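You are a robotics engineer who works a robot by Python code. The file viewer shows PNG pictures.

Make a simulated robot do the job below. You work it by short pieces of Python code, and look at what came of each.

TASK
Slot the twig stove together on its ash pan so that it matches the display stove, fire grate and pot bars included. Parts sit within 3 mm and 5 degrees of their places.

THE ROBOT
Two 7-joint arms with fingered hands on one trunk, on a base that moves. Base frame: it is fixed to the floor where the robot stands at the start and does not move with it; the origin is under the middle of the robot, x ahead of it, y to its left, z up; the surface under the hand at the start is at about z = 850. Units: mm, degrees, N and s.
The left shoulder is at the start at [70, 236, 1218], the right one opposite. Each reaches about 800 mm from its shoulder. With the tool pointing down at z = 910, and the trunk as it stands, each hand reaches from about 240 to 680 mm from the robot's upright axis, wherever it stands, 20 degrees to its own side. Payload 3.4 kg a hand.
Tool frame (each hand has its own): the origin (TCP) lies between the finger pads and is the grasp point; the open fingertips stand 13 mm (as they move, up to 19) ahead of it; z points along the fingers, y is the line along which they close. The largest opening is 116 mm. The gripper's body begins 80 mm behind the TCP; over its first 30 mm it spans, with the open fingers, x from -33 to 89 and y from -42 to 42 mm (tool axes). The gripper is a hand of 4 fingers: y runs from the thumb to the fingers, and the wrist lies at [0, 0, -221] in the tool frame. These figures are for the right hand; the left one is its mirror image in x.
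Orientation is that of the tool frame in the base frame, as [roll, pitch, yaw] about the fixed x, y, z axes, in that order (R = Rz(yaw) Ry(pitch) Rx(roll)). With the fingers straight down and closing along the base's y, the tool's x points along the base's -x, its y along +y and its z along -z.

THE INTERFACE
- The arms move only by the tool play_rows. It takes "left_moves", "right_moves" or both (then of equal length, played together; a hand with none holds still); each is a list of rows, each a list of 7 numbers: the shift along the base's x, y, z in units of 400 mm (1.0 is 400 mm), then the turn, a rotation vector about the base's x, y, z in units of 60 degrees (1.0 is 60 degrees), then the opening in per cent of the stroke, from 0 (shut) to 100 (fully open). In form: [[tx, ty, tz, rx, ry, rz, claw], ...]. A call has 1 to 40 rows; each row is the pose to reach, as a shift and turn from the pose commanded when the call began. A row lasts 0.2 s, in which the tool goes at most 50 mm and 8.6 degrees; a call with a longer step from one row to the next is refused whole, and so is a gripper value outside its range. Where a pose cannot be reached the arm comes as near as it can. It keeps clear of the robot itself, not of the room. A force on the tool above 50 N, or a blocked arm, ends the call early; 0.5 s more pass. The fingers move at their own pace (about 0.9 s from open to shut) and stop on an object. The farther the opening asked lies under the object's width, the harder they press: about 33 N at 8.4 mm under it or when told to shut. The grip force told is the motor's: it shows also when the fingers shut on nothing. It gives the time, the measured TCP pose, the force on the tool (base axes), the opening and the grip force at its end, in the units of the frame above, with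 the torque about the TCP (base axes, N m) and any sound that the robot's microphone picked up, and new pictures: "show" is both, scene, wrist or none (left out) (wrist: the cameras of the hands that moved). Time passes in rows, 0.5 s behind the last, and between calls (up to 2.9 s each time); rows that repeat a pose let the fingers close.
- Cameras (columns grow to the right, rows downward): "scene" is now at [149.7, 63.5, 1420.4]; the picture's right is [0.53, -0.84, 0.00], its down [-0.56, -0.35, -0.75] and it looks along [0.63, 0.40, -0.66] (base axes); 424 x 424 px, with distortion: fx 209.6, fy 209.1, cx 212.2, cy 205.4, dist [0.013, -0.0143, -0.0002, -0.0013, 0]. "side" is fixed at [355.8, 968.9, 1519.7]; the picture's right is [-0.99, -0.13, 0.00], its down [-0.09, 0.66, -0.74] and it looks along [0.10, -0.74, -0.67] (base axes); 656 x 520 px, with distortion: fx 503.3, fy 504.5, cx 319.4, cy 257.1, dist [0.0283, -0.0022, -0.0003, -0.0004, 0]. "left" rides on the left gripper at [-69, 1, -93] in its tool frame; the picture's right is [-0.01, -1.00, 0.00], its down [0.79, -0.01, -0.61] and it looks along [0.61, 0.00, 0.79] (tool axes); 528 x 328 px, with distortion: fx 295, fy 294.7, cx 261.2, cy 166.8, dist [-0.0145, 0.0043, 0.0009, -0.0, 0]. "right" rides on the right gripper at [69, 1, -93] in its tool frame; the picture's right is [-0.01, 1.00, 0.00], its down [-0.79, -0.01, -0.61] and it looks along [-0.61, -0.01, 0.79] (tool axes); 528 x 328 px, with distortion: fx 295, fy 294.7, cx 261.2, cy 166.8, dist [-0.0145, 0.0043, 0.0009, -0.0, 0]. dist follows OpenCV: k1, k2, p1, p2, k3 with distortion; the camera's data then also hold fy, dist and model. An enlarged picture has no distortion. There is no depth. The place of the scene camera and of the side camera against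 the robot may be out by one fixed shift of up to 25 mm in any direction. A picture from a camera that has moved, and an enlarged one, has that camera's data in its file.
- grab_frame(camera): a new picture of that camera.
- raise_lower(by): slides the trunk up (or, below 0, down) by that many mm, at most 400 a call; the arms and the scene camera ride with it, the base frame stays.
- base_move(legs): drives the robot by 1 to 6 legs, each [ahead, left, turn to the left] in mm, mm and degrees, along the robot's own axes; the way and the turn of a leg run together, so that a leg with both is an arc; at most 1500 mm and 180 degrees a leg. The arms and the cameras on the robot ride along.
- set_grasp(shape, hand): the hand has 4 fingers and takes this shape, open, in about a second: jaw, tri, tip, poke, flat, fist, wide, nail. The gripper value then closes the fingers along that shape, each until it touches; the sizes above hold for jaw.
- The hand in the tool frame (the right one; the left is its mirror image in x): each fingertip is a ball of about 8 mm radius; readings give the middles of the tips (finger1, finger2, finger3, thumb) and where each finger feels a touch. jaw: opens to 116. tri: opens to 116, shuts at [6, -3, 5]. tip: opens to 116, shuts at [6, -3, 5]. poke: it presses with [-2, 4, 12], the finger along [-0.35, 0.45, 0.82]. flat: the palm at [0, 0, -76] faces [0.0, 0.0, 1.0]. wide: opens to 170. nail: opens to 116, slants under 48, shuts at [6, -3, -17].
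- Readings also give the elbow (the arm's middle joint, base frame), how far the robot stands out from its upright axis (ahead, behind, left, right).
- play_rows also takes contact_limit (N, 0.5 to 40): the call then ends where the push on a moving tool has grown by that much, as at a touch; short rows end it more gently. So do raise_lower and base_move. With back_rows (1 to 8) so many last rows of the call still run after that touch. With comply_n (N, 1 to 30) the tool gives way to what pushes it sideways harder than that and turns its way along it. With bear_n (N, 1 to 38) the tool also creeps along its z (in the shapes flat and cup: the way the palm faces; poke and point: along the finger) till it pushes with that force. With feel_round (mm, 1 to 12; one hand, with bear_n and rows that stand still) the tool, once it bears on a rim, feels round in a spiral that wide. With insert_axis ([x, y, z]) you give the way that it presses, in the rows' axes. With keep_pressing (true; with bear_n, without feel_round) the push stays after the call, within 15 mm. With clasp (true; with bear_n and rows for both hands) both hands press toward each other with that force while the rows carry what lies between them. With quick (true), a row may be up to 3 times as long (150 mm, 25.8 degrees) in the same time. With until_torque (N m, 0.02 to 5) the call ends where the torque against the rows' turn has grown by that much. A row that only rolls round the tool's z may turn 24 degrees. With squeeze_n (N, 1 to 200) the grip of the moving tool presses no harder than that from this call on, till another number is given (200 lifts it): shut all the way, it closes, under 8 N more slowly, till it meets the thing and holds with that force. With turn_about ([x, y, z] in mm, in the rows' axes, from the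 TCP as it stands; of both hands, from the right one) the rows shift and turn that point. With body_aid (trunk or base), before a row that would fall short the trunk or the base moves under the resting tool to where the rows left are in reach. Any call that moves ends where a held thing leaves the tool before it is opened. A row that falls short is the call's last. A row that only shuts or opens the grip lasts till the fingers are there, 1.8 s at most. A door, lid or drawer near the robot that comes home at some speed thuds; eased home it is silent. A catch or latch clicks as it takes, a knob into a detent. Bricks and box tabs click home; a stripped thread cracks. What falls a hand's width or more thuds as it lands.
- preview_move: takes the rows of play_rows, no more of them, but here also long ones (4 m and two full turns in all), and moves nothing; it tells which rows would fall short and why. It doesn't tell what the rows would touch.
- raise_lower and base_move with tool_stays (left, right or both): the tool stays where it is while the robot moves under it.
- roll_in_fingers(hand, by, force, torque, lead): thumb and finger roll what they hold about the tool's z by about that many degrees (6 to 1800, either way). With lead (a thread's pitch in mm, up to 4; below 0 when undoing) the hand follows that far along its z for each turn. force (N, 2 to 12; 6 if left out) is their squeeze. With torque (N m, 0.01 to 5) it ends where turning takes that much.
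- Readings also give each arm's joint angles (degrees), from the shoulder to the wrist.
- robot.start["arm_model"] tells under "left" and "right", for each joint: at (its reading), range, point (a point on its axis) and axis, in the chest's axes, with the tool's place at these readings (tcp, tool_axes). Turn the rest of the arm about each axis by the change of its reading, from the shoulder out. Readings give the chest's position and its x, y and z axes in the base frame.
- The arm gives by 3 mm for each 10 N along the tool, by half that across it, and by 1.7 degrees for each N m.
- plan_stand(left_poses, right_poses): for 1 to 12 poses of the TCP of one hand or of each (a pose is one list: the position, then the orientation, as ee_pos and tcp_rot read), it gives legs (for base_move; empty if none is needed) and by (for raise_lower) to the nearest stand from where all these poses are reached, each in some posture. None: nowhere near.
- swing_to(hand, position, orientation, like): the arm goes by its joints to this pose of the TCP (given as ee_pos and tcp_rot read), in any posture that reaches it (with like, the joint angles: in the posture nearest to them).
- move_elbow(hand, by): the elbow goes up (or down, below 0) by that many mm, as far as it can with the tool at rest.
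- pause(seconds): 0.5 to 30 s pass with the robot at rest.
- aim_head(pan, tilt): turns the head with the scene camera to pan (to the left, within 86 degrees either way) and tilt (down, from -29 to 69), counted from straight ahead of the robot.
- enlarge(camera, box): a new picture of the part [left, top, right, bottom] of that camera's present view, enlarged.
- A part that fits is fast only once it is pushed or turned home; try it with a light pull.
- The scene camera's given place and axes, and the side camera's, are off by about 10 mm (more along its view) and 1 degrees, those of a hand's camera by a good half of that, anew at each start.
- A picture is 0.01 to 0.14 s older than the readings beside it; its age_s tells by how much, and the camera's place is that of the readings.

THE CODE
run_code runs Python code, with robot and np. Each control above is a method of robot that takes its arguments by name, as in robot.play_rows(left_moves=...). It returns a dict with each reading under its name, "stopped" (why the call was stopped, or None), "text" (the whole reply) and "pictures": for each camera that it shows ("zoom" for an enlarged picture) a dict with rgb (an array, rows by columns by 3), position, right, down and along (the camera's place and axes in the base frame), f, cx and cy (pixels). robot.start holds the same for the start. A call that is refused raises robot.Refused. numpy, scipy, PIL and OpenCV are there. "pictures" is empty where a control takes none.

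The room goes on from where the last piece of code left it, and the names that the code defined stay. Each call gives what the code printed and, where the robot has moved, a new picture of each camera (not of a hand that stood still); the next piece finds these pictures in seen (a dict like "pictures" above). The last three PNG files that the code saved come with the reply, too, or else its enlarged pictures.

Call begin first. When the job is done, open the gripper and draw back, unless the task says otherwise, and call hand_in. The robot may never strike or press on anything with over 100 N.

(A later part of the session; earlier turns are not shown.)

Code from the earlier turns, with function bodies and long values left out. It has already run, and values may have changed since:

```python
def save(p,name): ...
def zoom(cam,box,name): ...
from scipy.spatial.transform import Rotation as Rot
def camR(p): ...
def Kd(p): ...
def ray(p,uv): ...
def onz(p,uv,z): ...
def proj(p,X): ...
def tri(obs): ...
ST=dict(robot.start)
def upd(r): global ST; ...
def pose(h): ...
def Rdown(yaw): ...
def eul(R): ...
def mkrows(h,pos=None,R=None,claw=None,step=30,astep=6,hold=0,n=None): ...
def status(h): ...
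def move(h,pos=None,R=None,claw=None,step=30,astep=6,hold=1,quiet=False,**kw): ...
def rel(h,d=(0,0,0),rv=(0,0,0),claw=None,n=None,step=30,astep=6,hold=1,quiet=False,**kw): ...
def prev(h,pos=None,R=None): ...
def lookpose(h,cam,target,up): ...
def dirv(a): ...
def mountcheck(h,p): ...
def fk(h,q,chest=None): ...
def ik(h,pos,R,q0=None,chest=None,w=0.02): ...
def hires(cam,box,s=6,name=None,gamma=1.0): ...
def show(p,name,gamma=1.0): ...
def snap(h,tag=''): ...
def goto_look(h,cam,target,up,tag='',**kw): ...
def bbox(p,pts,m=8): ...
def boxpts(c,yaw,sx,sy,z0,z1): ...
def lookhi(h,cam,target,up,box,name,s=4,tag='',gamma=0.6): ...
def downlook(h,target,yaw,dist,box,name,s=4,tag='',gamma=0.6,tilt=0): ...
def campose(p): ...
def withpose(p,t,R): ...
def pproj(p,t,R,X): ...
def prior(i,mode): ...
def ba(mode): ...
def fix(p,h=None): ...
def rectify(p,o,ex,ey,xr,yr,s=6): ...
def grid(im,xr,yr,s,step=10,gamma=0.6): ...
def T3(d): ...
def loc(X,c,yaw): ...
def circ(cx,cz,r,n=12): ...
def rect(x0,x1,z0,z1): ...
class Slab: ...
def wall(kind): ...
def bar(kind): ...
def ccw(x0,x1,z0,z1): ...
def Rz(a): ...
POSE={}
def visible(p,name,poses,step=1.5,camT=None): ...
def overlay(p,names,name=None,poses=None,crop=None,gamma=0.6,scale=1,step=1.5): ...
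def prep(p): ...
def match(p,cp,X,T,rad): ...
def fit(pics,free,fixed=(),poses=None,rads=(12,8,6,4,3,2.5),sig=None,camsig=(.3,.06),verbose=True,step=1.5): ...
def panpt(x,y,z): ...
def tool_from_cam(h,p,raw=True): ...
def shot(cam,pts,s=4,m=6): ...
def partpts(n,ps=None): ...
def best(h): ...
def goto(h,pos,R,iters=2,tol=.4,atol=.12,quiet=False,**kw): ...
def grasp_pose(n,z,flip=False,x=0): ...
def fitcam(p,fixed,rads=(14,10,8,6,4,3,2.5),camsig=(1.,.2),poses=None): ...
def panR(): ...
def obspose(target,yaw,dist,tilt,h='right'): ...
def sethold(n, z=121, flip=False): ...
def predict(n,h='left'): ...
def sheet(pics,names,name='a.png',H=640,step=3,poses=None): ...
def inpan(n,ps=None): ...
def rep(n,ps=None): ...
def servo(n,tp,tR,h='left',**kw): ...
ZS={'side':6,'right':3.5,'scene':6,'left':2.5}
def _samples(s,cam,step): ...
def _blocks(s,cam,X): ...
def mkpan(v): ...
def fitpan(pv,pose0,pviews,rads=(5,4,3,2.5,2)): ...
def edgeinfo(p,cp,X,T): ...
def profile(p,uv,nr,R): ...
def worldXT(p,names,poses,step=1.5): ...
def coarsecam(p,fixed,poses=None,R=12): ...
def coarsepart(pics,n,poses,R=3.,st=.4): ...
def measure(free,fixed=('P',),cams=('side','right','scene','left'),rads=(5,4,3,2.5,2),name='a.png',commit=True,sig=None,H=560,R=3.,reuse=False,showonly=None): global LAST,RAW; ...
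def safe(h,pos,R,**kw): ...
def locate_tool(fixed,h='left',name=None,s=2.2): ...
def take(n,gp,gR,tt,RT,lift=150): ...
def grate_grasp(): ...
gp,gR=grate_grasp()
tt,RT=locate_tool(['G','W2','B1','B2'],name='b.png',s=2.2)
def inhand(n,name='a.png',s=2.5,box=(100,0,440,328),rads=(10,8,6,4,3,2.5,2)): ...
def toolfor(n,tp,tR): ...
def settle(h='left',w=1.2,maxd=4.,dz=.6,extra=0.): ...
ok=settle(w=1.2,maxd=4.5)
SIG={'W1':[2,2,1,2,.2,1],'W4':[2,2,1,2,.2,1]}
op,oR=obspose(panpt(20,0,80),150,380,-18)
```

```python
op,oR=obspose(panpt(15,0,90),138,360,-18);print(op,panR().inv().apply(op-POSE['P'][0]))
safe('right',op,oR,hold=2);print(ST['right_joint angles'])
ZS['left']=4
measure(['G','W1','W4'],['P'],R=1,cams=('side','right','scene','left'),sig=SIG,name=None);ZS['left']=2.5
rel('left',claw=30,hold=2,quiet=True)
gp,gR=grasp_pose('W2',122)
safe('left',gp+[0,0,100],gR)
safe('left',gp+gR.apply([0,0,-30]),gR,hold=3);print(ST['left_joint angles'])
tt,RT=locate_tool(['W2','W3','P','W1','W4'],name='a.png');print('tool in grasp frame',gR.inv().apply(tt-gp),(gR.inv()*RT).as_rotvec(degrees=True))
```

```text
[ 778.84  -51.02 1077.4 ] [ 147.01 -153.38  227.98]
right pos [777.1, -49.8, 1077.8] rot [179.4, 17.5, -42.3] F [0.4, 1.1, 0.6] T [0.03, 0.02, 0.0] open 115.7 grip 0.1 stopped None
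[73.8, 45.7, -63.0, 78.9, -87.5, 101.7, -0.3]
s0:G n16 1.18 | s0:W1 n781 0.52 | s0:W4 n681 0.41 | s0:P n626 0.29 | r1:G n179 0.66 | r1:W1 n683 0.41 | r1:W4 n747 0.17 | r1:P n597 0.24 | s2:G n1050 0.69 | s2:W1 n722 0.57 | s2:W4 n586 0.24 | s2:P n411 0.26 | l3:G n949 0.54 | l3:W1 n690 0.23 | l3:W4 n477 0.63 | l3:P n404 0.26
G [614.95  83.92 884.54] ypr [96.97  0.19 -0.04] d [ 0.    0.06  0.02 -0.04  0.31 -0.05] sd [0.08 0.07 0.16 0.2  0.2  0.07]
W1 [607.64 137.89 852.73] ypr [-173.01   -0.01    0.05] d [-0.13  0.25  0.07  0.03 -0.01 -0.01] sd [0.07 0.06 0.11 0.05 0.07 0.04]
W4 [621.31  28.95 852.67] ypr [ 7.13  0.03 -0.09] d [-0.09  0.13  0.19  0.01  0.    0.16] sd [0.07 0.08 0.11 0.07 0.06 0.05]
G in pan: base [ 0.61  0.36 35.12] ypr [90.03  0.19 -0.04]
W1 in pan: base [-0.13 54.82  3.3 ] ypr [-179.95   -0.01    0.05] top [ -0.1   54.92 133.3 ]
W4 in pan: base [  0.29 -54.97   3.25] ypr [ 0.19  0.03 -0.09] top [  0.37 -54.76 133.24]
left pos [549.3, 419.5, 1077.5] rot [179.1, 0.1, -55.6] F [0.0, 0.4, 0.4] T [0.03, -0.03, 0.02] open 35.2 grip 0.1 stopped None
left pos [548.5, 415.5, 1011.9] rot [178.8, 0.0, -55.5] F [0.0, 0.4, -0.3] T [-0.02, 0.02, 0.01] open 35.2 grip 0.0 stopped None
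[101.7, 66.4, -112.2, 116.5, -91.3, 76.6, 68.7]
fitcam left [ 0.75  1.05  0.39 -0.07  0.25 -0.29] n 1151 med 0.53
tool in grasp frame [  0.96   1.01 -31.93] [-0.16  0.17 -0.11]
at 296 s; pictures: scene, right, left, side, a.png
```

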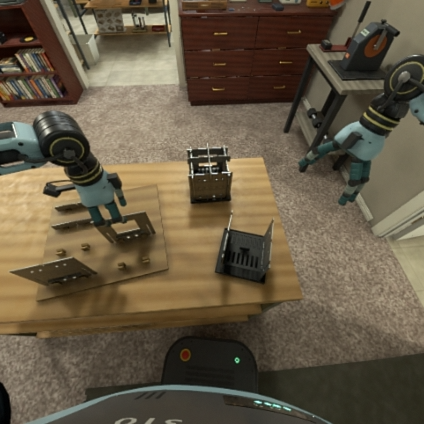

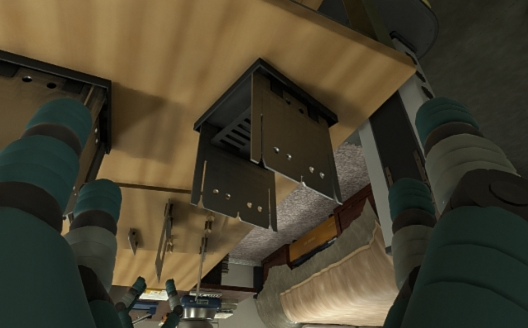

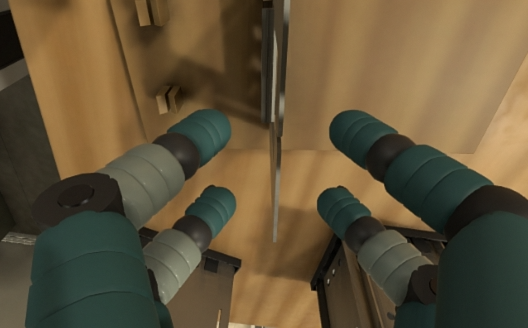

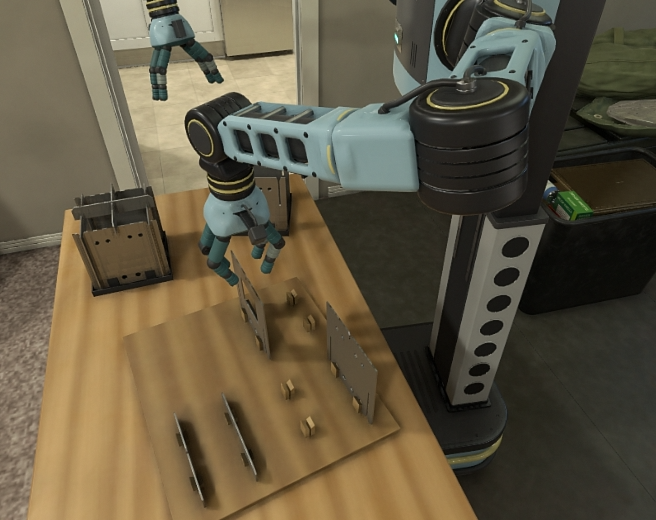

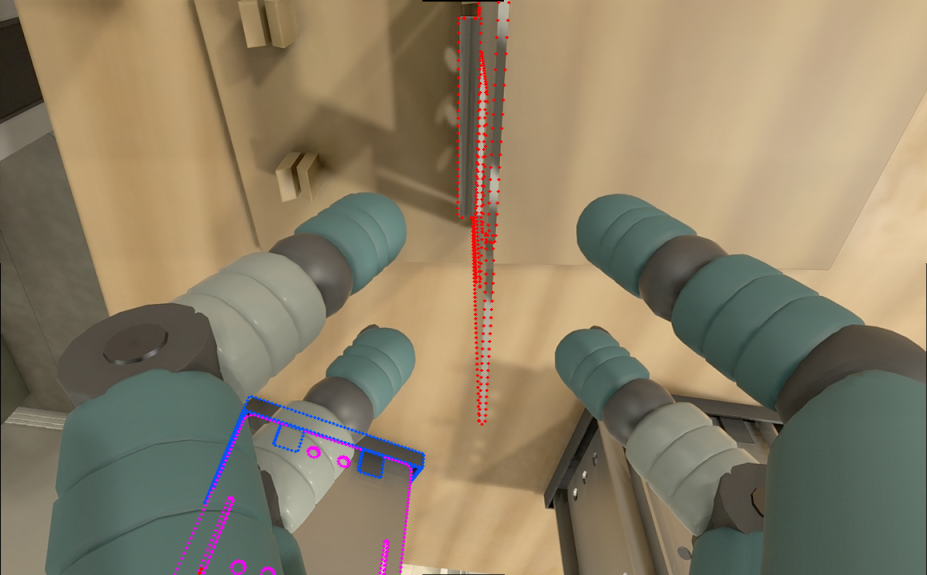

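```python
take('W2',gp,gR,tt,RT,170)
sethold('W2',121)
a,b=toolfor('W2',[55.4,0,178],Rz(90));safe('left',a,b,step=22,hold=1);print(ST['left_joint angles'])
a,b=toolfor('W2',[55.4,0,150],Rz(90));safe('left',a,b,step=10,hold=3)
predict('W2');rep('W2')
measure(['W2'],['P','W1','W4'],R=3,H=520);
```

```text
left pos [549.9, 417.1, 980.1] rot [178.8, 0.0, -55.6] F [0.0, -0.6, -0.2] T [-0.02, 0.05, -0.01] open 35.2 grip 0.1 stopped None
left pos [548.4, 417.0, 981.1] rot [178.7, -0.2, -55.7] F [-0.3, -0.4, 0.0] T [-0.03, 0.04, -0.02] open 0.2 grip 32.9 stopped None
[[-19.1, 4.4, 4.0], [19.0, 5.2, 4.5], [19.2, -6.6, 4.0], [-17.3, -5.1, 3.9]] [[-19.1, 1.3, 3.9], [19.2, 0.8, 3.6], [19.3, -1.1, 3.8], [-17.8, -1.7, 3.1]]
left pos [549.9, 416.9, 1010.4] rot [178.9, -0.2, -55.6] F [0.5, 0.2, -2.3] T [0.0, 0.02, -0.02] open 0.2 grip 32.8 stopped None
[-0.04, -0.17, -1.99]
left pos [548.0, 415.8, 1151.4] rot [178.9, -0.1, -55.4] F [0.2, 0.6, -3.4] T [0.0, 0.0, -0.03] open 0.2 grip 33.5 stopped None
[-0.59, -0.09, -1.57] [[-19.1, 4.4, 4.0], [19.0, 5.2, 4.5], [19.2, -6.6, 4.0], [-17.3, -5.1, 3.9]] [[-18.6, 0.5, 4.3], [18.7, 1.9, 3.8], [19.6, -1.4, 4.1], [-18.1, -0.8, 3.2]]
left pos [670.9, 91.9, 1147.2] rot [-179.9, 0.2, -83.1] F [-0.5, 0.0, -2.4] T [0.05, 0.01, 0.0] open 0.7 grip 33.0 stopped None
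[109.2, 0.2, -97.0, 75.3, -71.8, 88.0, 65.5]
left pos [668.1, 90.8, 1121.1] rot [-180.0, 0.2, -83.4] F [0.2, 0.5, -2.3] T [0.0, 0.04, 0.0] open 0.7 grip 33.1 stopped None
W2 in pan: base [ 53.97   0.68 150.32] ypr [89.78 -0.23  0.03] top [ 54.04   0.17 280.32]
s0:W2 n943 0.18 | s0:P n628 0.24 | s0:W1 n796 0.49 | s0:W4 n682 0.43 | r1:W2 n782 0.22 | r1:P n604 0.23 | r1:W1 n405 0.59 | r1:W4 n737 0.20 | s2:W2 n1049 0.39 | s2:P n451 0.27 | s2:W1 n711 0.56 | s2:W4 n665 0.30 | l3:W2 n290 0.95 | l3:P n176 0.27 | l3:W4 n429 0.39
W2 [ 670.01   90.38 1000.44] ypr [96.53 -0.76 -0.87] d [ 0.05  0.61  0.09 -0.9  -0.54 -0.18] sd [0.09 0.06 0.09 0.04 0.07 0.03]
W2 in pan: base [ 56.05   0.13 151.02] ypr [89.6  -0.76 -0.87] top [ 54.07  -1.59 281.  ]
at 312 s; pictures: scene, left, side, a.png
```

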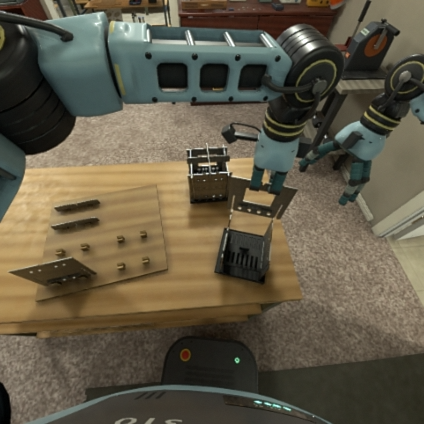

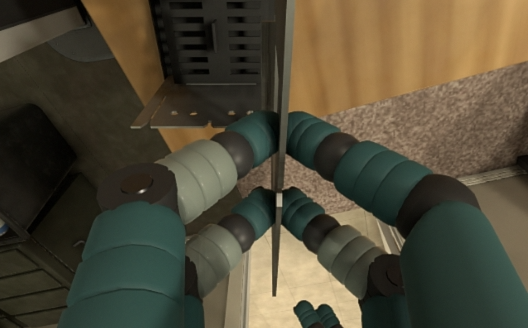

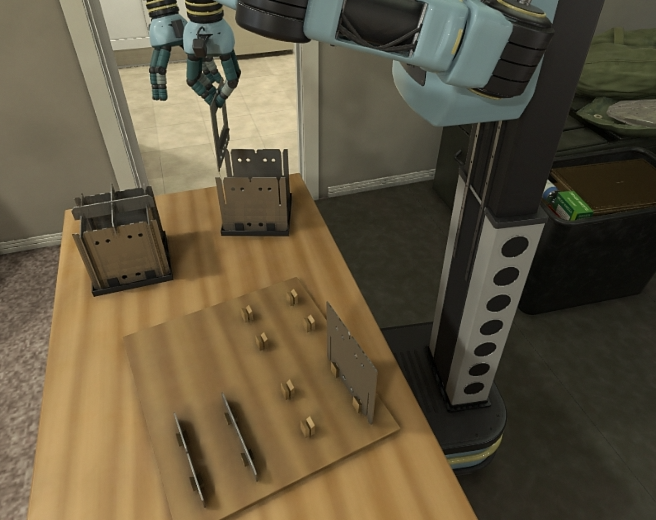

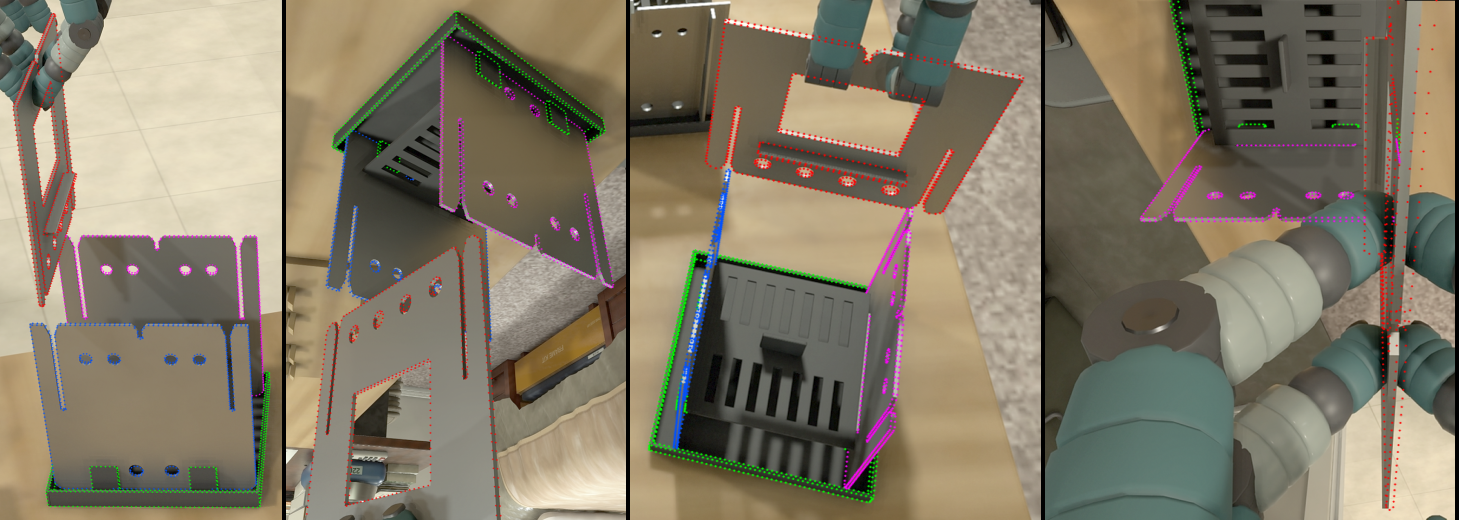

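```python
C3=('side','right','scene')
measure(['W2'],['P','W1','W4'],R=1,cams=C3,reuse=True,name=None)
r=servo('W2',[55.2,0,138],Rz(89.8),contact_limit=3,step=3);assert not r['stopped']
measure(['W2'],['P','W1','W4'],R=1.5,cams=C3,H=480);
```

```text
s0:W2 n943 0.19 | s0:P n626 0.24 | s0:W1 n794 0.50 | s0:W4 n682 0.46 | r1:W2 n785 0.21 | r1:P n604 0.23 | r1:W1 n405 0.58 | r1:W4 n736 0.19 | s2:W2 n1048 0.38 | s2:P n455 0.26 | s2:W1 n711 0.55 | s2:W4 n665 0.29
W2 [ 669.98   90.39 1000.49] ypr [96.52 -0.74 -0.91] d [ 0.1   0.   -0.16 -0.04  0.03 -0.01] sd [0.09 0.06 0.1  0.04 0.07 0.04]
W2 in pan: base [ 56.02   0.14 151.06] ypr [89.59 -0.74 -0.91] top [ 53.95  -1.52 281.04]
shift [  0.93   1.53 -13.04] turn [-0.84  0.82  0.22]
left pos [668.4, 91.3, 1106.2] rot [178.9, -0.8, -83.0] F [0.1, -0.7, -2.3] T [0.01, -0.01, 0.0] open 0.7 grip 32.6 stopped None
meanF [-0.13, 0.41, -1.77]
s0:W2 n932 0.24 | s0:P n618 0.26 | s0:W1 n756 0.49 | s0:W4 n664 0.45 | r1:W2 n807 0.21 | r1:P n600 0.23 | r1:W1 n370 0.48 | r1:W4 n720 0.19 | s2:W2 n1047 0.37 | s2:P n432 0.23 | s2:W1 n712 0.57 | s2:W4 n643 0.29
W2 [668.95  89.78 986.46] ypr [96.93  0.28  0.16] d [-0.16 -0.19 -0.47  0.16  0.28  0.19] sd [0.09 0.06 0.1  0.04 0.07 0.04]
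W2 in pan: base [ 54.93  -0.34 137.04] ypr [89.99  0.28  0.16] top [ 55.29   0.3  267.03]
at 314 s; pictures: scene, left, side, a.png
```

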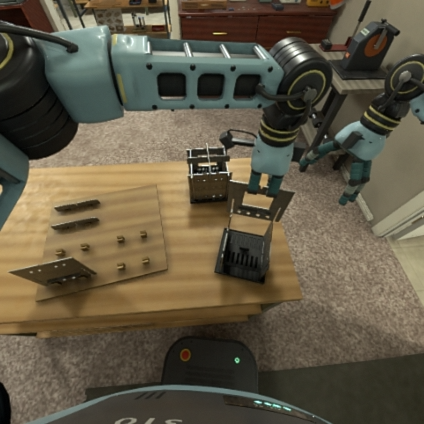

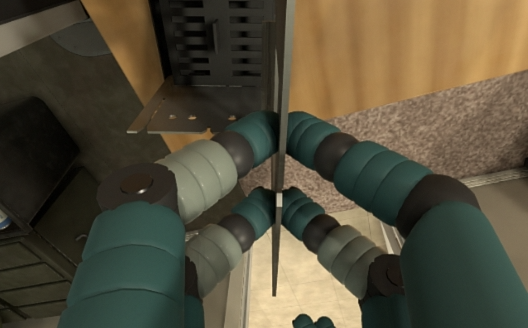

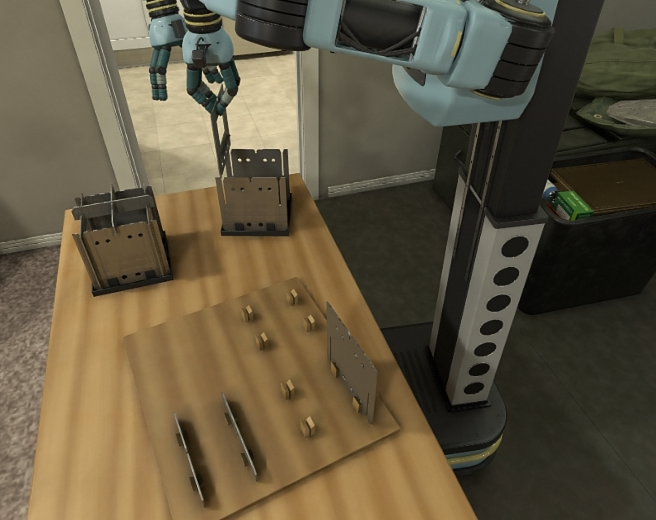

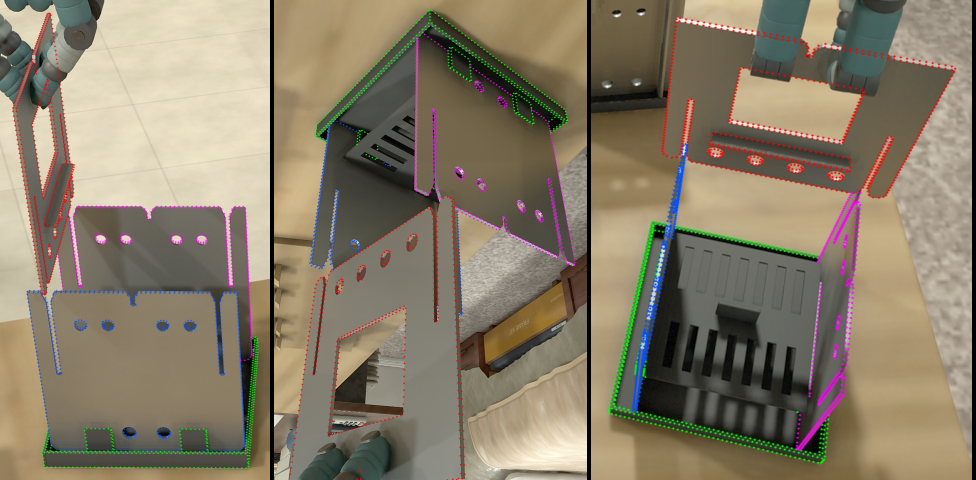

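```python
def stage(n,tp,tR,fixed,lim=3,step=3,free=(),name=None,cams=C3,R=1.2):
    r=servo(n,tp,tR,contact_limit=lim,step=step)
    measure([n]+list(free),fixed,R=R if not r['stopped'] else 3,cams=cams,name=name,H=450,sig=SIG)
    return not r['stopped']
F3=['P','W1','W4']
ok=stage('W2',[55.2,0,112],Rz(89.9),F3,step=2)
if ok: ok=stage('W2',[55.25,0,76],Rz(89.9),['P'],free=['W1','W4'],name='a.png')
```

```text
shift [ -0.03  -0.26 -25.03] turn [ 0.3  -0.12 -0.09]
left pos [668.9, 91.0, 1082.8] rot [178.8, -0.6, -83.2] F [-0.7, -0.5, -0.8] T [0.01, -0.03, 0.02] open 0.6 grip 32.6 stopped None
meanF [-0.11, -0.02, -2.13]
s0:W2 n912 0.27 | s0:P n643 0.26 | s0:W1 n684 0.51 | s0:W4 n608 0.44 | r1:W2 n828 0.22 | r1:P n603 0.23 | r1:W1 n362 0.57 | r1:W4 n719 0.20 | s2:W2 n1036 0.38 | s2:P n419 0.27 | s2:W1 n702 0.57 | s2:W4 n595 0.29
W2 [669.48  89.41 962.59] ypr [96.67  0.22  0.09] d [-0.09 -0.12 -0.04  0.09  0.22 -0.17] sd [0.09 0.06 0.1  0.04 0.07 0.04]
W2 in pan: base [ 55.41  -0.77 113.16] ypr [89.73  0.22  0.09] top [ 55.61  -0.26 243.16]
shift [ -0.38   0.25 -37.16] turn [ 0.23 -0.06  0.17]
left pos [668.5, 92.5, 1046.4] rot [179.0, -0.4, -83.2] F [0.4, 0.3, -1.9] T [0.01, 0.02, 0.01] open 0.7 grip 33.4 stopped None
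meanF [0.13, -0.7, -1.83]
s0:W2 n750 0.29 | s0:W1 n657 0.51 | s0:W4 n547 0.35 | s0:P n627 0.29 | r1:W2 n753 0.29 | r1:W1 n381 0.39 | r1:W4 n723 0.24 | r1:P n580 0.19 | s2:W2 n926 0.44 | s2:W1 n697 0.57 | s2:W4 n539 0.23 | s2:P n424 0.15
W2 [669.23  90.04 924.35] ypr [96.56 -0.15  0.24] d [-0.34 -0.01 -0.36  0.24 -0.15 -0.28] sd [0.13 0.07 0.13 0.05 0.08 0.04]
W1 [607.71 138.08 852.65] ypr [-172.9     0.01   -0.18] d [-0.01 -0.17  0.   -0.23  0.03  0.11] sd [0.08 0.11 0.11 0.09 0.08 0.07]
W4 [621.28  28.75 852.42] ypr [7.05 0.03 0.02] d [ 0.07  0.06 -0.    0.11 -0.01 -0.07] sd [0.08 0.1  0.11 0.08 0.07 0.06]
W2 in pan: base [55.24 -0.12 74.92] ypr [89.62 -0.15  0.24] top [ 55.78  -0.45 204.92]
W1 in pan: base [-0.04 55.    3.23] ypr [-179.84    0.01   -0.18] top [ -0.06  54.58 133.23]
W4 in pan: base [  0.24 -55.16   3.  ] ypr [0.12 0.03 0.02] top [  0.3  -55.21 133.  ]
at 321 s; pictures: scene, left, side, a.png
```

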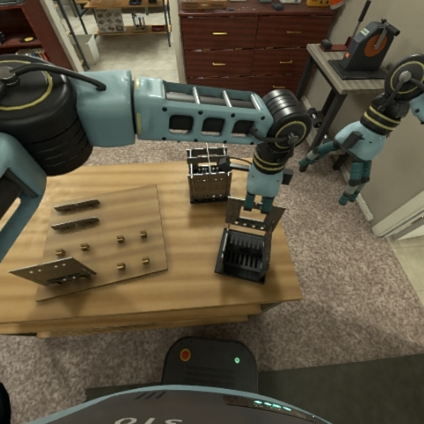

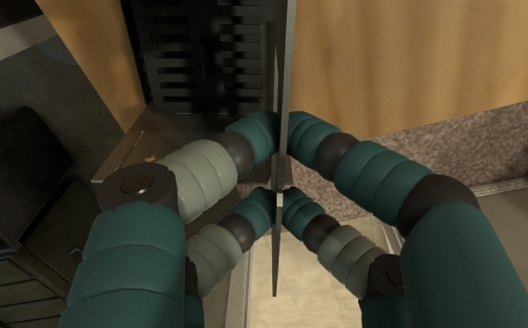

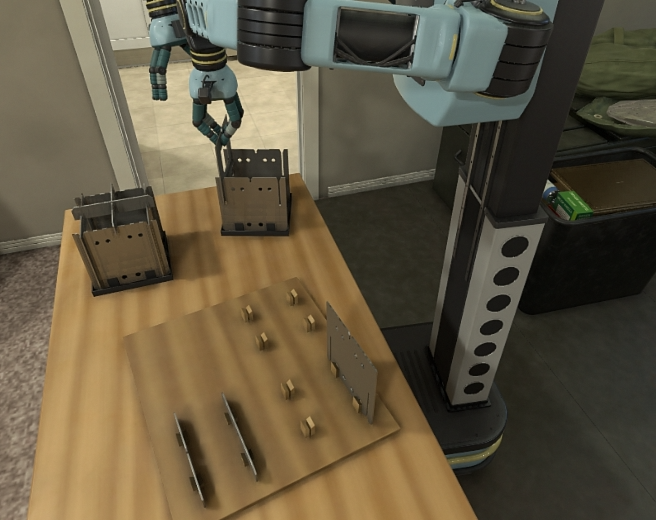

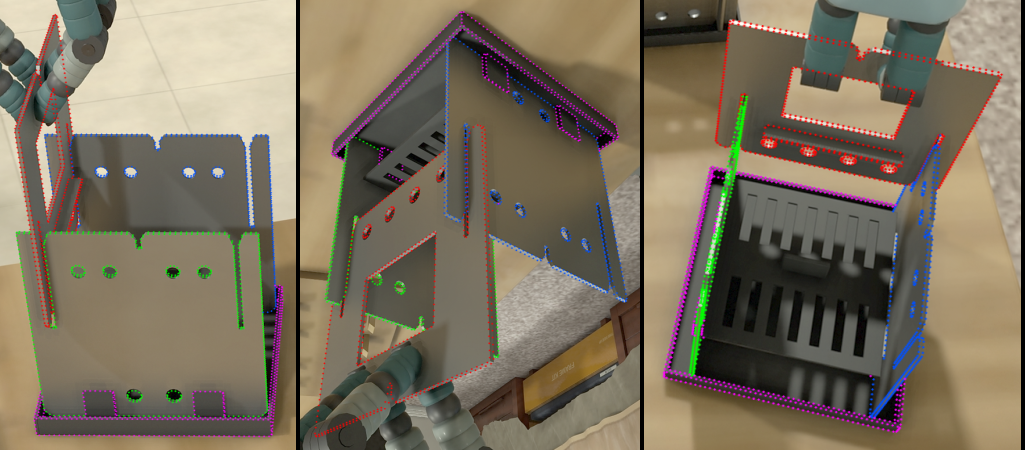

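```python
ok=stage('W2',[55.4,-0.1,43],Rz(89.9)*Rot.from_euler('x',-.1,degrees=True),['P'],free=['W1','W4'],step=2)
if ok: ok=stage('W2',[55.5,-0.1,25],Rz(89.9)*Rot.from_euler('x',-.1,degrees=True),['P'],free=['W1','W4'],step=1.5,lim=2.5,name='a.png')
```

```text
shift [ -0.59   0.26 -31.92] turn [-0.11 -0.35  0.28]
left pos [667.8, 91.9, 1014.2] rot [179.5, -0.3, -82.9] F [-0.1, -1.1, -2.2] T [-0.02, -0.01, 0.02] open 0.6 grip 32.8 stopped None
meanF [0.7, -0.32, -1.94]
s0:W2 n574 0.29 | s0:W1 n678 0.62 | s0:W4 n543 0.29 | s0:P n626 0.25 | r1:W2 n659 0.29 | r1:W1 n433 0.44 | r1:W4 n652 0.22 | r1:P n604 0.23 | s2:W2 n783 0.49 | s2:W1 n655 0.55 | s2:W4 n487 0.23 | s2:P n394 0.11
W2 [670.    90.31 892.77] ypr [96.75 -0.04 -0.67] d [ 0.03 -0.07 -0.06 -0.57 -0.04 -0.08] sd [0.13 0.07 0.13 0.05 0.09 0.05]
W1 [607.59 138.45 852.42] ypr [-172.88   -0.02   -0.22] d [ 0.14 -0.11  0.18 -0.04 -0.03  0.03] sd [0.08 0.11 0.12 0.09 0.08 0.08]
W4 [621.19  28.79 852.51] ypr [ 7.02  0.02 -0.14] d [-0.04 -0.02  0.17 -0.16 -0.01 -0.03] sd [0.09 0.1  0.12 0.09 0.08 0.07]
W2 in pan: base [56.04  0.06 43.35] ypr [89.82 -0.04 -0.67] top [ 54.53  -0.03 173.34]
W1 in pan: base [-0.1  55.38  3.  ] ypr [-179.81   -0.02   -0.22] top [ -0.06  54.88 133.  ]
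W4 in pan: base [  0.15 -55.12   3.09] ypr [ 0.08  0.02 -0.14] top [  0.2  -54.8  133.09]
shift [  0.66   0.   -18.34] turn [-0.11  0.56  0.08]
left pos [669.7, 92.9, 995.7] rot [178.6, -0.4, -82.4] F [-1.6, 0.0, -3.2] T [-0.05, 0.02, -0.02] open 0.1 grip 33.2 stopped None
meanF [0.42, -0.23, -2.29]
s0:W2 n461 0.25 | s0:W1 n658 0.46 | s0:W4 n512 0.32 | s0:P n612 0.26 | r1:W2 n620 0.26 | r1:W1 n453 0.46 | r1:W4 n659 0.22 | r1:P n581 0.22 | s2:W2 n678 0.58 | s2:W1 n625 0.69 | s2:W4 n505 0.24 | s2:P n379 0.13
W2 [668.7   90.15 874.65] ypr [96.93  0.01  0.56] d [ 0.28  0.25 -0.02  0.66  0.01  0.09] sd [0.13 0.07 0.14 0.06 0.1  0.05]
W1 [607.53 138.79 852.56] ypr [-172.71    0.01   -0.3 ] d [-0.02 -0.16  0.21 -0.08  0.03  0.17] sd [0.08 0.12 0.12 0.09 0.08 0.08]
W4 [620.93  28.92 852.45] ypr [6.95 0.04 0.02] d [-0.12  0.21  0.02  0.16  0.02 -0.07] sd [0.09 0.11 0.12 0.09 0.08 0.07]
W2 in pan: base [54.73  0.06 25.23] ypr [89.99  0.01  0.56] top [ 56.     0.07 155.22]
W1 in pan: base [-0.12 55.72  3.13] ypr [-179.64    0.01   -0.3 ] top [ -0.15  55.04 133.13]
W4 in pan: base [ -0.09 -54.96   3.03] ypr [0.01 0.04 0.02] top [ -0.01 -55.01 133.03]
at 329 s; pictures: scene, left, side, a.png
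```

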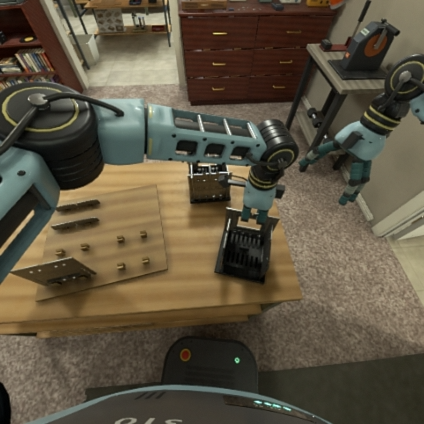

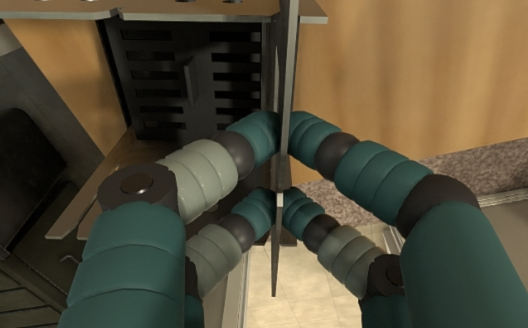

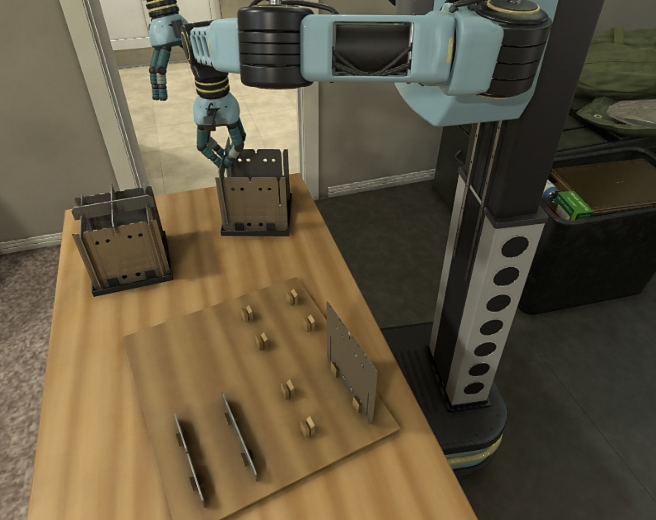

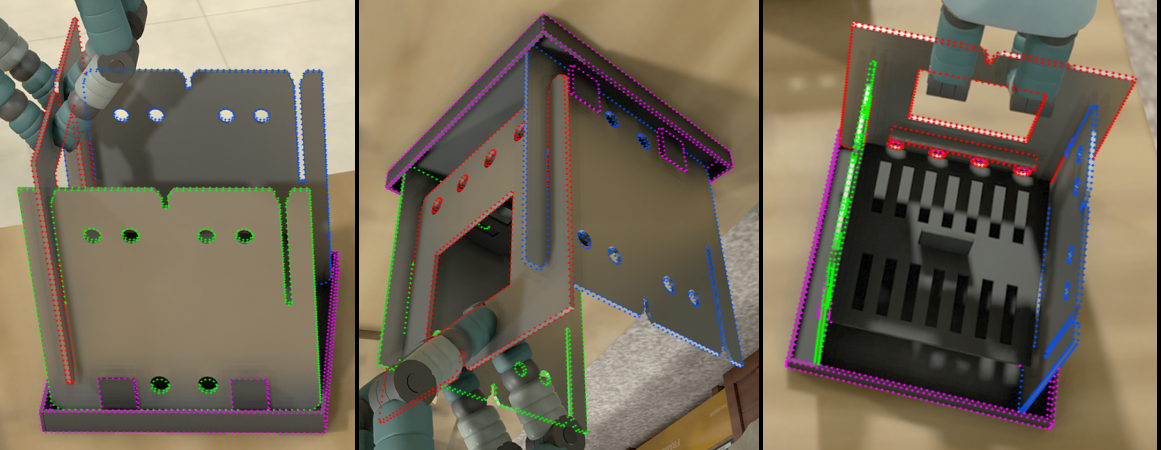

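```python
ok=stage('W2',[55.0,0,5.5],Rz(90)*Rot.from_euler('x',.28,degrees=True),['P'],free=['W1','W4'],step=1.5,lim=3)
if ok:
    ok=settle(w=2.0,maxd=4.2)
    measure(['W2','W1','W4'],['P'],R=2.5,cams=C3,name='a.png',H=450,sig=SIG)
```

```text
shift [ -0.31  -0.11 -19.72] turn [ 0.04 -0.28  0.01]
left pos [670.0, 91.7, 976.1] rot [178.9, -0.6, -82.7] F [0.4, -0.6, -2.3] T [-0.02, 0.0, -0.02] open 0.5 grip 33.1 stopped None
meanF [0.27, 0.07, -1.82]
s0:W2 n349 0.20 | s0:W1 n673 0.53 | s0:W4 n483 0.28 | s0:P n632 0.29 | r1:W2 n544 0.30 | r1:W1 n354 0.47 | r1:W4 n671 0.19 | r1:P n598 0.17 | s2:W2 n548 0.46 | s2:W1 n645 0.54 | s2:W4 n495 0.25 | s2:P n407 0.09
W2 [669.24  90.12 854.72] ypr [96.81  0.32  0.27] d [ 0.12  0.02 -0.28 -0.01  0.32 -0.12] sd [0.13 0.07 0.15 0.06 0.12 0.06]
W1 [608.23 138.79 852.58] ypr [-172.75   -0.     -0.33] d [ 0.02  0.09  0.26 -0.02 -0.01 -0.04] sd [0.08 0.11 0.12 0.09 0.08 0.08]
W4 [621.62  29.13 852.42] ypr [ 7.03  0.06 -0.03] d [ 0.13 -0.14  0.2  -0.05  0.02  0.08] sd [0.09 0.11 0.12 0.09 0.08 0.07]
W2 in pan: base [55.26 -0.04  5.3 ] ypr [89.88  0.32  0.27] top [ 55.87   0.69 135.3 ]
W1 in pan: base [ 0.57 55.65  3.15] ypr [-179.68   -0.     -0.33] top [  0.58  54.91 133.15]
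W4 in pan: base [  0.62 -54.83   2.99] ypr [ 0.09  0.06 -0.03] top [  0.75 -54.76 132.99]
0.6 [0.31, 0.12, -2.3] [0.0, -0.02, 0.0]
1.2 [0.49, -0.38, -1.91] [0.0, 0.01, 0.02]
1.8 [0.17, -0.05, -1.69] [0.02, -0.01, 0.02]
2.4 [0.35, -0.07, -1.72] [0.02, -0.02, 0.0]
3.0 [0.19, -0.4, -0.86] [0.01, -0.01, 0.01]
3.6 [0.18, -0.62, 1.32] [0.06, 0.01, 0.04]
s0:W2 n345 0.20 | s0:W1 n632 0.59 | s0:W4 n497 0.30 | s0:P n630 0.27 | r1:W2 n497 0.30 | r1:W1 n339 0.56 | r1:W4 n669 0.19 | r1:P n608 0.19 | s2:W2 n602 0.43 | s2:W1 n635 0.57 | s2:W4 n514 0.26 | s2:P n418 0.09
W2 [668.9   90.5  852.75] ypr [96.73 -0.09  0.39] d [ 0.1  -0.03 -0.14  0.12 -0.41 -0.08] sd [0.13 0.08 0.15 0.07 0.11 0.06]
W1 [608.25 138.84 852.49] ypr [-172.74    0.01   -0.41] d [ 0.13 -0.13  0.41 -0.09  0.01  0.01] sd [0.08 0.12 0.13 0.09 0.08 0.08]
W4 [621.39  29.08 852.43] ypr [ 7.05  0.05 -0.03] d [-0.06  0.12  0.18  0.   -0.01  0.02] sd [0.09 0.11 0.12 0.09 0.08 0.07]
W2 in pan: base [54.97  0.38  3.32] ypr [89.79 -0.09  0.39] top [ 55.85   0.19 133.32]
W1 in pan: base [ 0.6  55.69  3.07] ypr [-179.67    0.01   -0.41] top [  0.58  54.75 133.06]
W4 in pan: base [  0.39 -54.86   3.01] ypr [ 0.11  0.05 -0.03] top [  0.49 -54.79 133.01]
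at 343 s; pictures: scene, left, side, a.png
```

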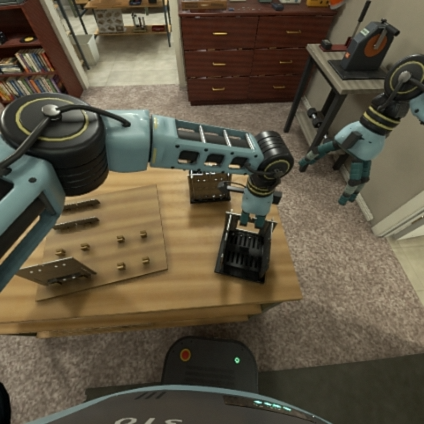

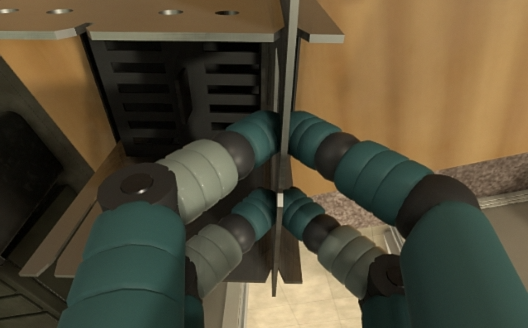

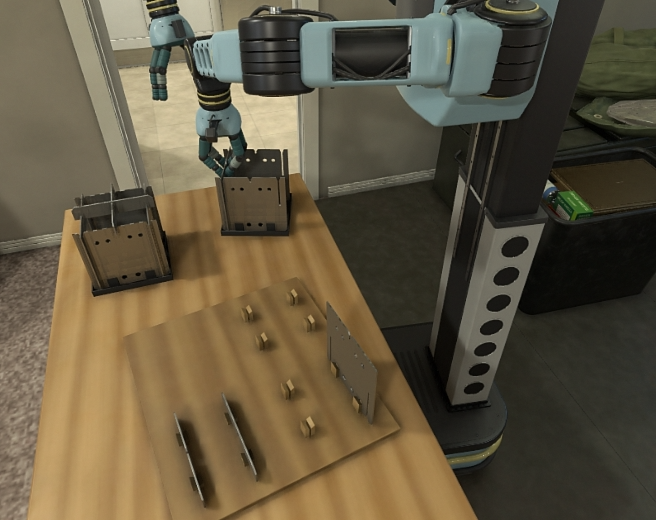

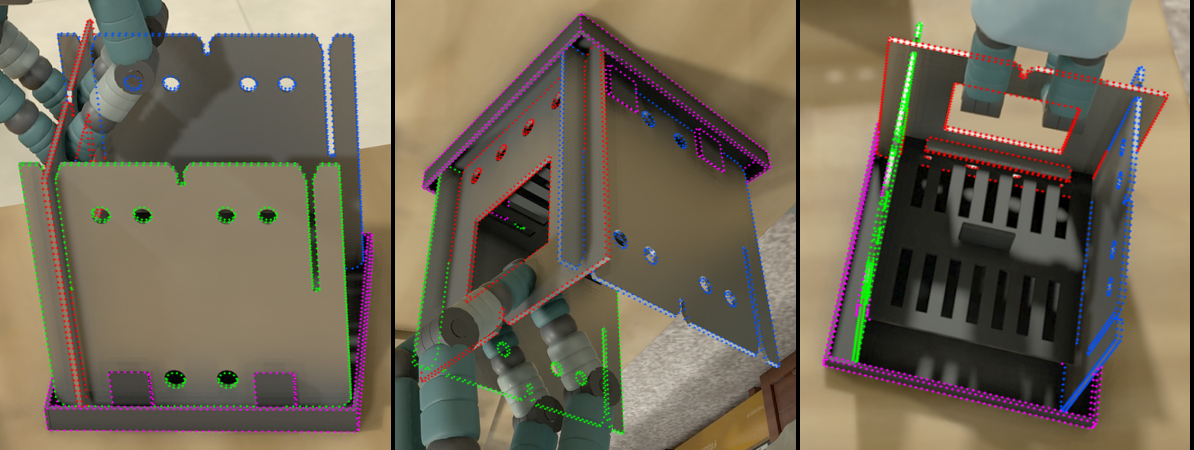

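```python
rel('left',[0,0,.4],n=1,hold=2,quiet=True)
rel('left',claw=12,hold=4,quiet=True);rel('left',claw=30,hold=3,quiet=True)
r=rel('left',[0,0,40],step=8,hold=1,contact_limit=4);assert not r['stopped']
safe('left',panpt(0,10,240),Rdown(96.9),hold=3)
ZS['left']=4
measure(['W2','W1','W4','G'],['P'],R=1,cams=('side','right','scene','left'),sig=SIG,H=450,showonly=('scene','left'));ZS['left']=2.5
gp,gR=grasp_pose('W3',122,flip=True)
safe('left',[540,330,1100],Rdown(30));print(ST['left_joint angles'])
prev('left',gp+[0,0,100],gR);
```

```text
left pos [670.1, 92.4, 1013.0] rot [179.0, -0.6, -82.5] F [0.3, -0.7, -0.1] T [0.01, 0.04, -0.01] open 34.1 grip 0.1 stopped None
left pos [611.2, 91.9, 1089.7] rot [-179.8, 0.2, -83.0] F [0.1, 0.1, -0.2] T [-0.01, -0.01, -0.06] open 34.2 grip 0.0 stopped None
s0:W2 n463 0.32 | s0:W1 n676 0.52 | s0:W4 n551 0.34 | s0:G n13 1.41 | s0:P n601 0.30 | r1:W2 n635 0.29 | r1:W1 n576 0.34 | r1:W4 n651 0.19 | r1:G n42 0.39 | r1:P n589 0.15 | s2:W2 n560 0.36 | s2:W1 n630 0.60 | s2:W4 n496 0.20 | s2:G n573 0.56 | s2:P n420 0.14 | l3:W2 n421 0.39 | l3:W1 n98 0.92 | l3:W4 n284 0.35 | l3:G n562 0.35 | l3:P n157 0.38
W2 [669.    90.51 852.8 ] ypr [96.85  0.03  0.17] d [ 0.04 -0.04 -0.15 -0.22  0.11  0.12] sd [0.11 0.06 0.12 0.05 0.09 0.05]
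W1 [608.23 138.7  852.64] ypr [-172.8     0.03   -0.27] d [ 0.06  0.44  0.09  0.15  0.02 -0.07] sd [0.08 0.11 0.11 0.09 0.07 0.06]
W4 [621.45  29.   852.61] ypr [ 7.05 -0.03 -0.16] d [ 0.12 -0.29  0.38 -0.13 -0.08  0.01] sd [0.08 0.1  0.11 0.07 0.06 0.06]
G [615.15  84.03 884.51] ypr [97.08  0.41 -0.34] d [-0.2  -0.06  0.04 -0.31  0.22  0.12] sd [0.11 0.08 0.21 0.23 0.25 0.1 ]
W2 in pan: base [55.06  0.38  3.38] ypr [89.92  0.03  0.17] top [ 55.44   0.44 133.38]
W1 in pan: base [ 0.55 55.55  3.22] ypr [-179.74    0.03   -0.27] top [  0.48  54.94 133.22]
W4 in pan: base [  0.44 -54.95   3.18] ypr [ 0.12 -0.03 -0.16] top [  0.37 -54.58 133.18]
G in pan: base [ 0.83  0.45 35.09] ypr [90.15  0.41 -0.34]
left pos [541.6, 331.4, 1098.8] rot [-179.6, -0.2, -150.1] F [0.6, -0.3, -0.1] T [0.03, -0.01, 0.0] open 34.2 grip 0.1 stopped None
[109.0, 58.6, -102.6, 125.1, -81.4, 86.3, -10.0]
every row is in reach
left fingertips at the last pose, as now bent (base frame): [[413.0, 507.0, 1076.0], [391.0, 538.0, 1076.0], [349.0, 510.0, 1078.0], [370.0, 479.0, 1077.0]]
at 353 s; pictures: scene, left, side, a.png
```

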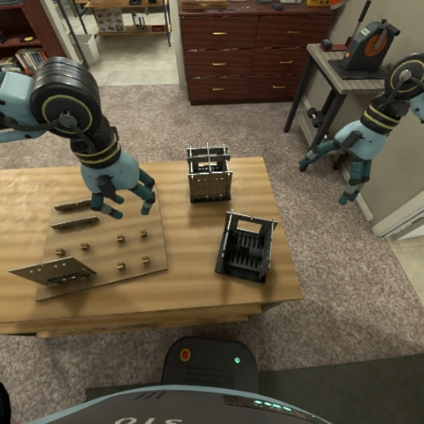

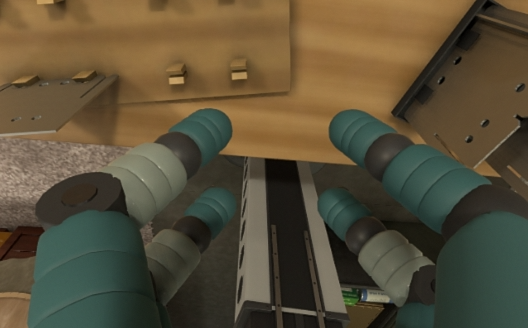

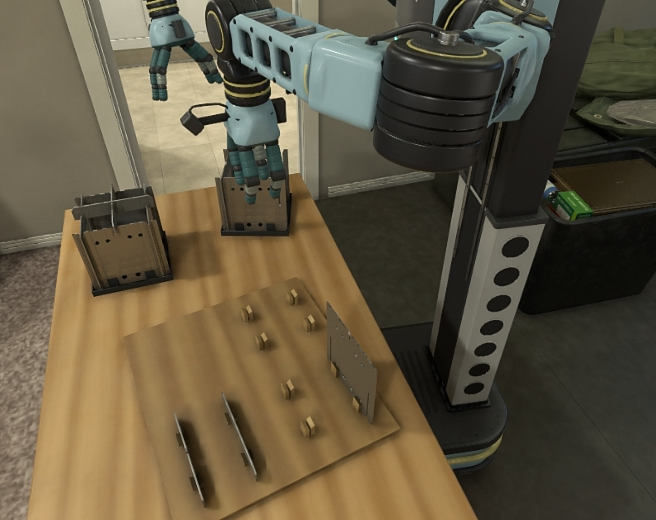

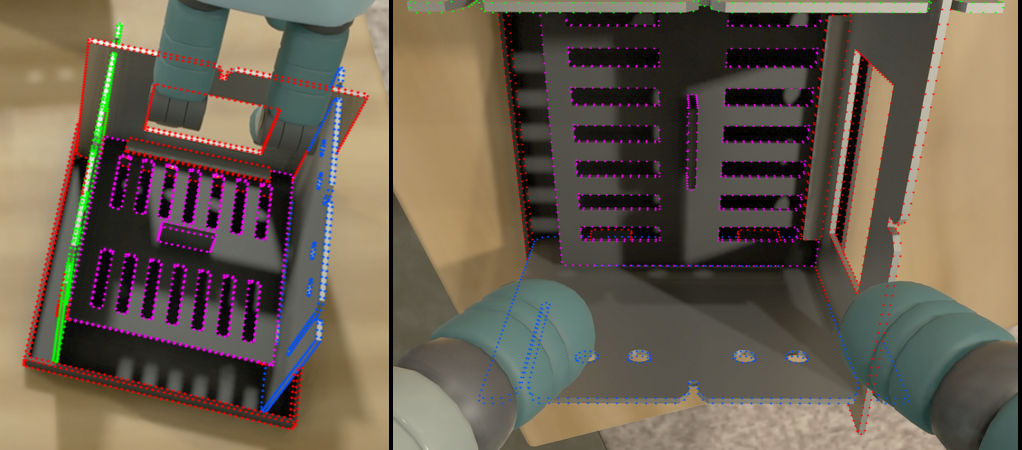

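```python
safe('left',gp+[0,0,100],gR);print(ST['left_joint angles'])
safe('left',gp+gR.apply([0,0,-30]),gR,hold=3);print(ST['left_joint angles'])
op,oR=obspose(panpt(-35,0,100),80,350,-18);print(op,panR().inv().apply(op-POSE['P'][0]))
safe('right',op,oR,hold=2);print(ST['right_joint angles'])
tt,RT=locate_tool(['W3','B1','B2'],name='a.png');print('tool in grasp frame',gR.inv().apply(tt-gp),(gR.inv()*RT).as_rotvec(degrees=True))
t_,R_=best('left');print('by readings',gR.inv().apply(t_-gp),(gR.inv()*R_).as_rotvec(degrees=True))
```

```text
left pos [380.6, 508.3, 1080.5] rot [-178.8, 0.0, 124.6] F [0.9, -0.3, 0.5] T [0.02, -0.01, 0.02] open 34.2 grip 0.0 stopped None
[104.2, 112.6, -96.8, 136.4, -89.3, 97.3, -136.4]
left pos [383.4, 509.7, 1011.0] rot [-178.7, -0.2, 124.3] F [0.4, -0.9, -0.8] T [0.01, 0.0, 0.01] open 34.2 grip 0.0 stopped None
[95.3, 111.0, -104.7, 134.6, -98.3, 83.7, -136.8]
[ 544.77 -111.73 1081.71] [ -92.67 -185.38  232.29]
Traceback (most recent call last):
  File "code73", line 5, in <module>
    safe('right',op,oR,hold=2);print(ST['right_joint angles'])
    ~~~~^^^^^^^^^^^^^^^^^^^^^^
  File "code46", line 4, in safe
    if not t.startswith('every row is in reach'): raise RuntimeError(t)
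                                                  ^^^^^^^^^^^^^^^^^^^^^
RuntimeError: right hand would fall short: row 10 (row 10: joint 4 at its end (1 is at the shoulder); short by 7.0 mm and 2.0 degrees; the last pose is in reach with the trunk moved by -100.0 mm; with body_aid the robot looks for a place from which the rows are in reach)
right fingertips at the last pose, as now bent (base frame): [[477.0, -119.0, 1070.0], [483.0, -84.0, 1082.0], [613.0, -107.0, 1082.0], [607.0, -142.0, 1070.0]]
at 359 s; pictures: scene, left, side
```

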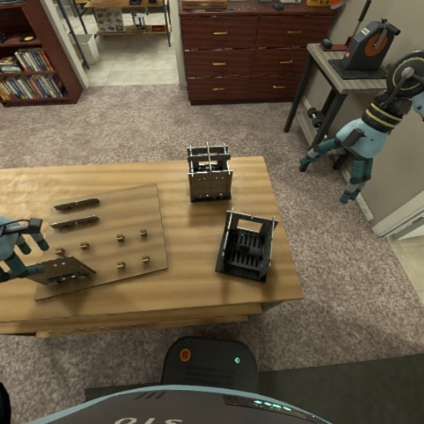

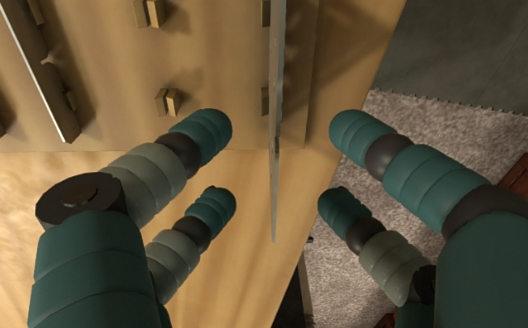

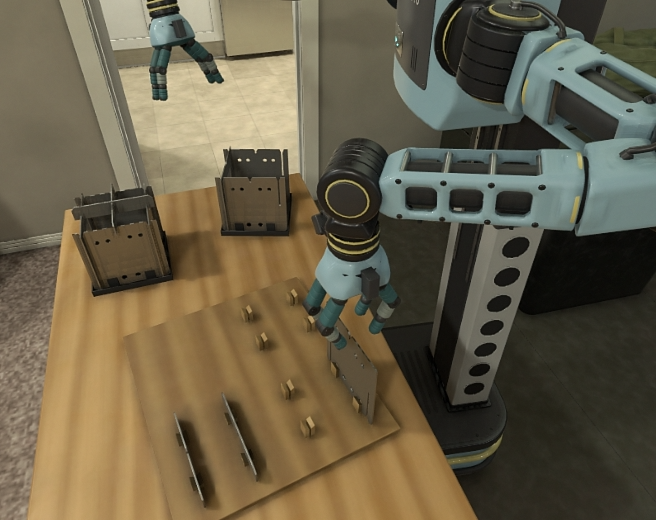

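```python
op,oR=obspose(panpt(-20,0,105),108,350,-20);print(op,panR().inv().apply(op-POSE['P'][0]))
safe('right',op,oR,hold=2);print(ST['right_joint angles'])
tt,RT=locate_tool(['W3','B1','B2'],name='a.png');print('tool in grasp frame',gR.inv().apply(tt-gp),(gR.inv()*RT).as_rotvec(degrees=True))
t_,R_=best('left');print('by readings',gR.inv().apply(t_-gp),(gR.inv()*R_).as_rotvec(degrees=True))
```

```text
[ 654.8  -108.21 1079.86] [  16.97 -195.17  230.44]
right pos [655.0, -110.1, 1078.5] rot [179.7, 19.9, -71.9] F [0.1, -0.5, -0.7] T [0.01, -0.03, 0.02] open 115.7 grip 0.0 stopped None
[58.9, 82.8, -55.6, 121.7, -76.0, 82.3, 34.0]
fitcam left [ 0.18  0.49 -0.47 -0.01  0.07  0.19] n 760 med 0.36
tool in grasp frame [ -1.11   0.77 -31.11] [0.12 0.05 0.01]
by readings [ -1.05   0.65 -31.32] [0.16 0.18 0.11]
at 361 s; pictures: scene, right, side, a.png
```

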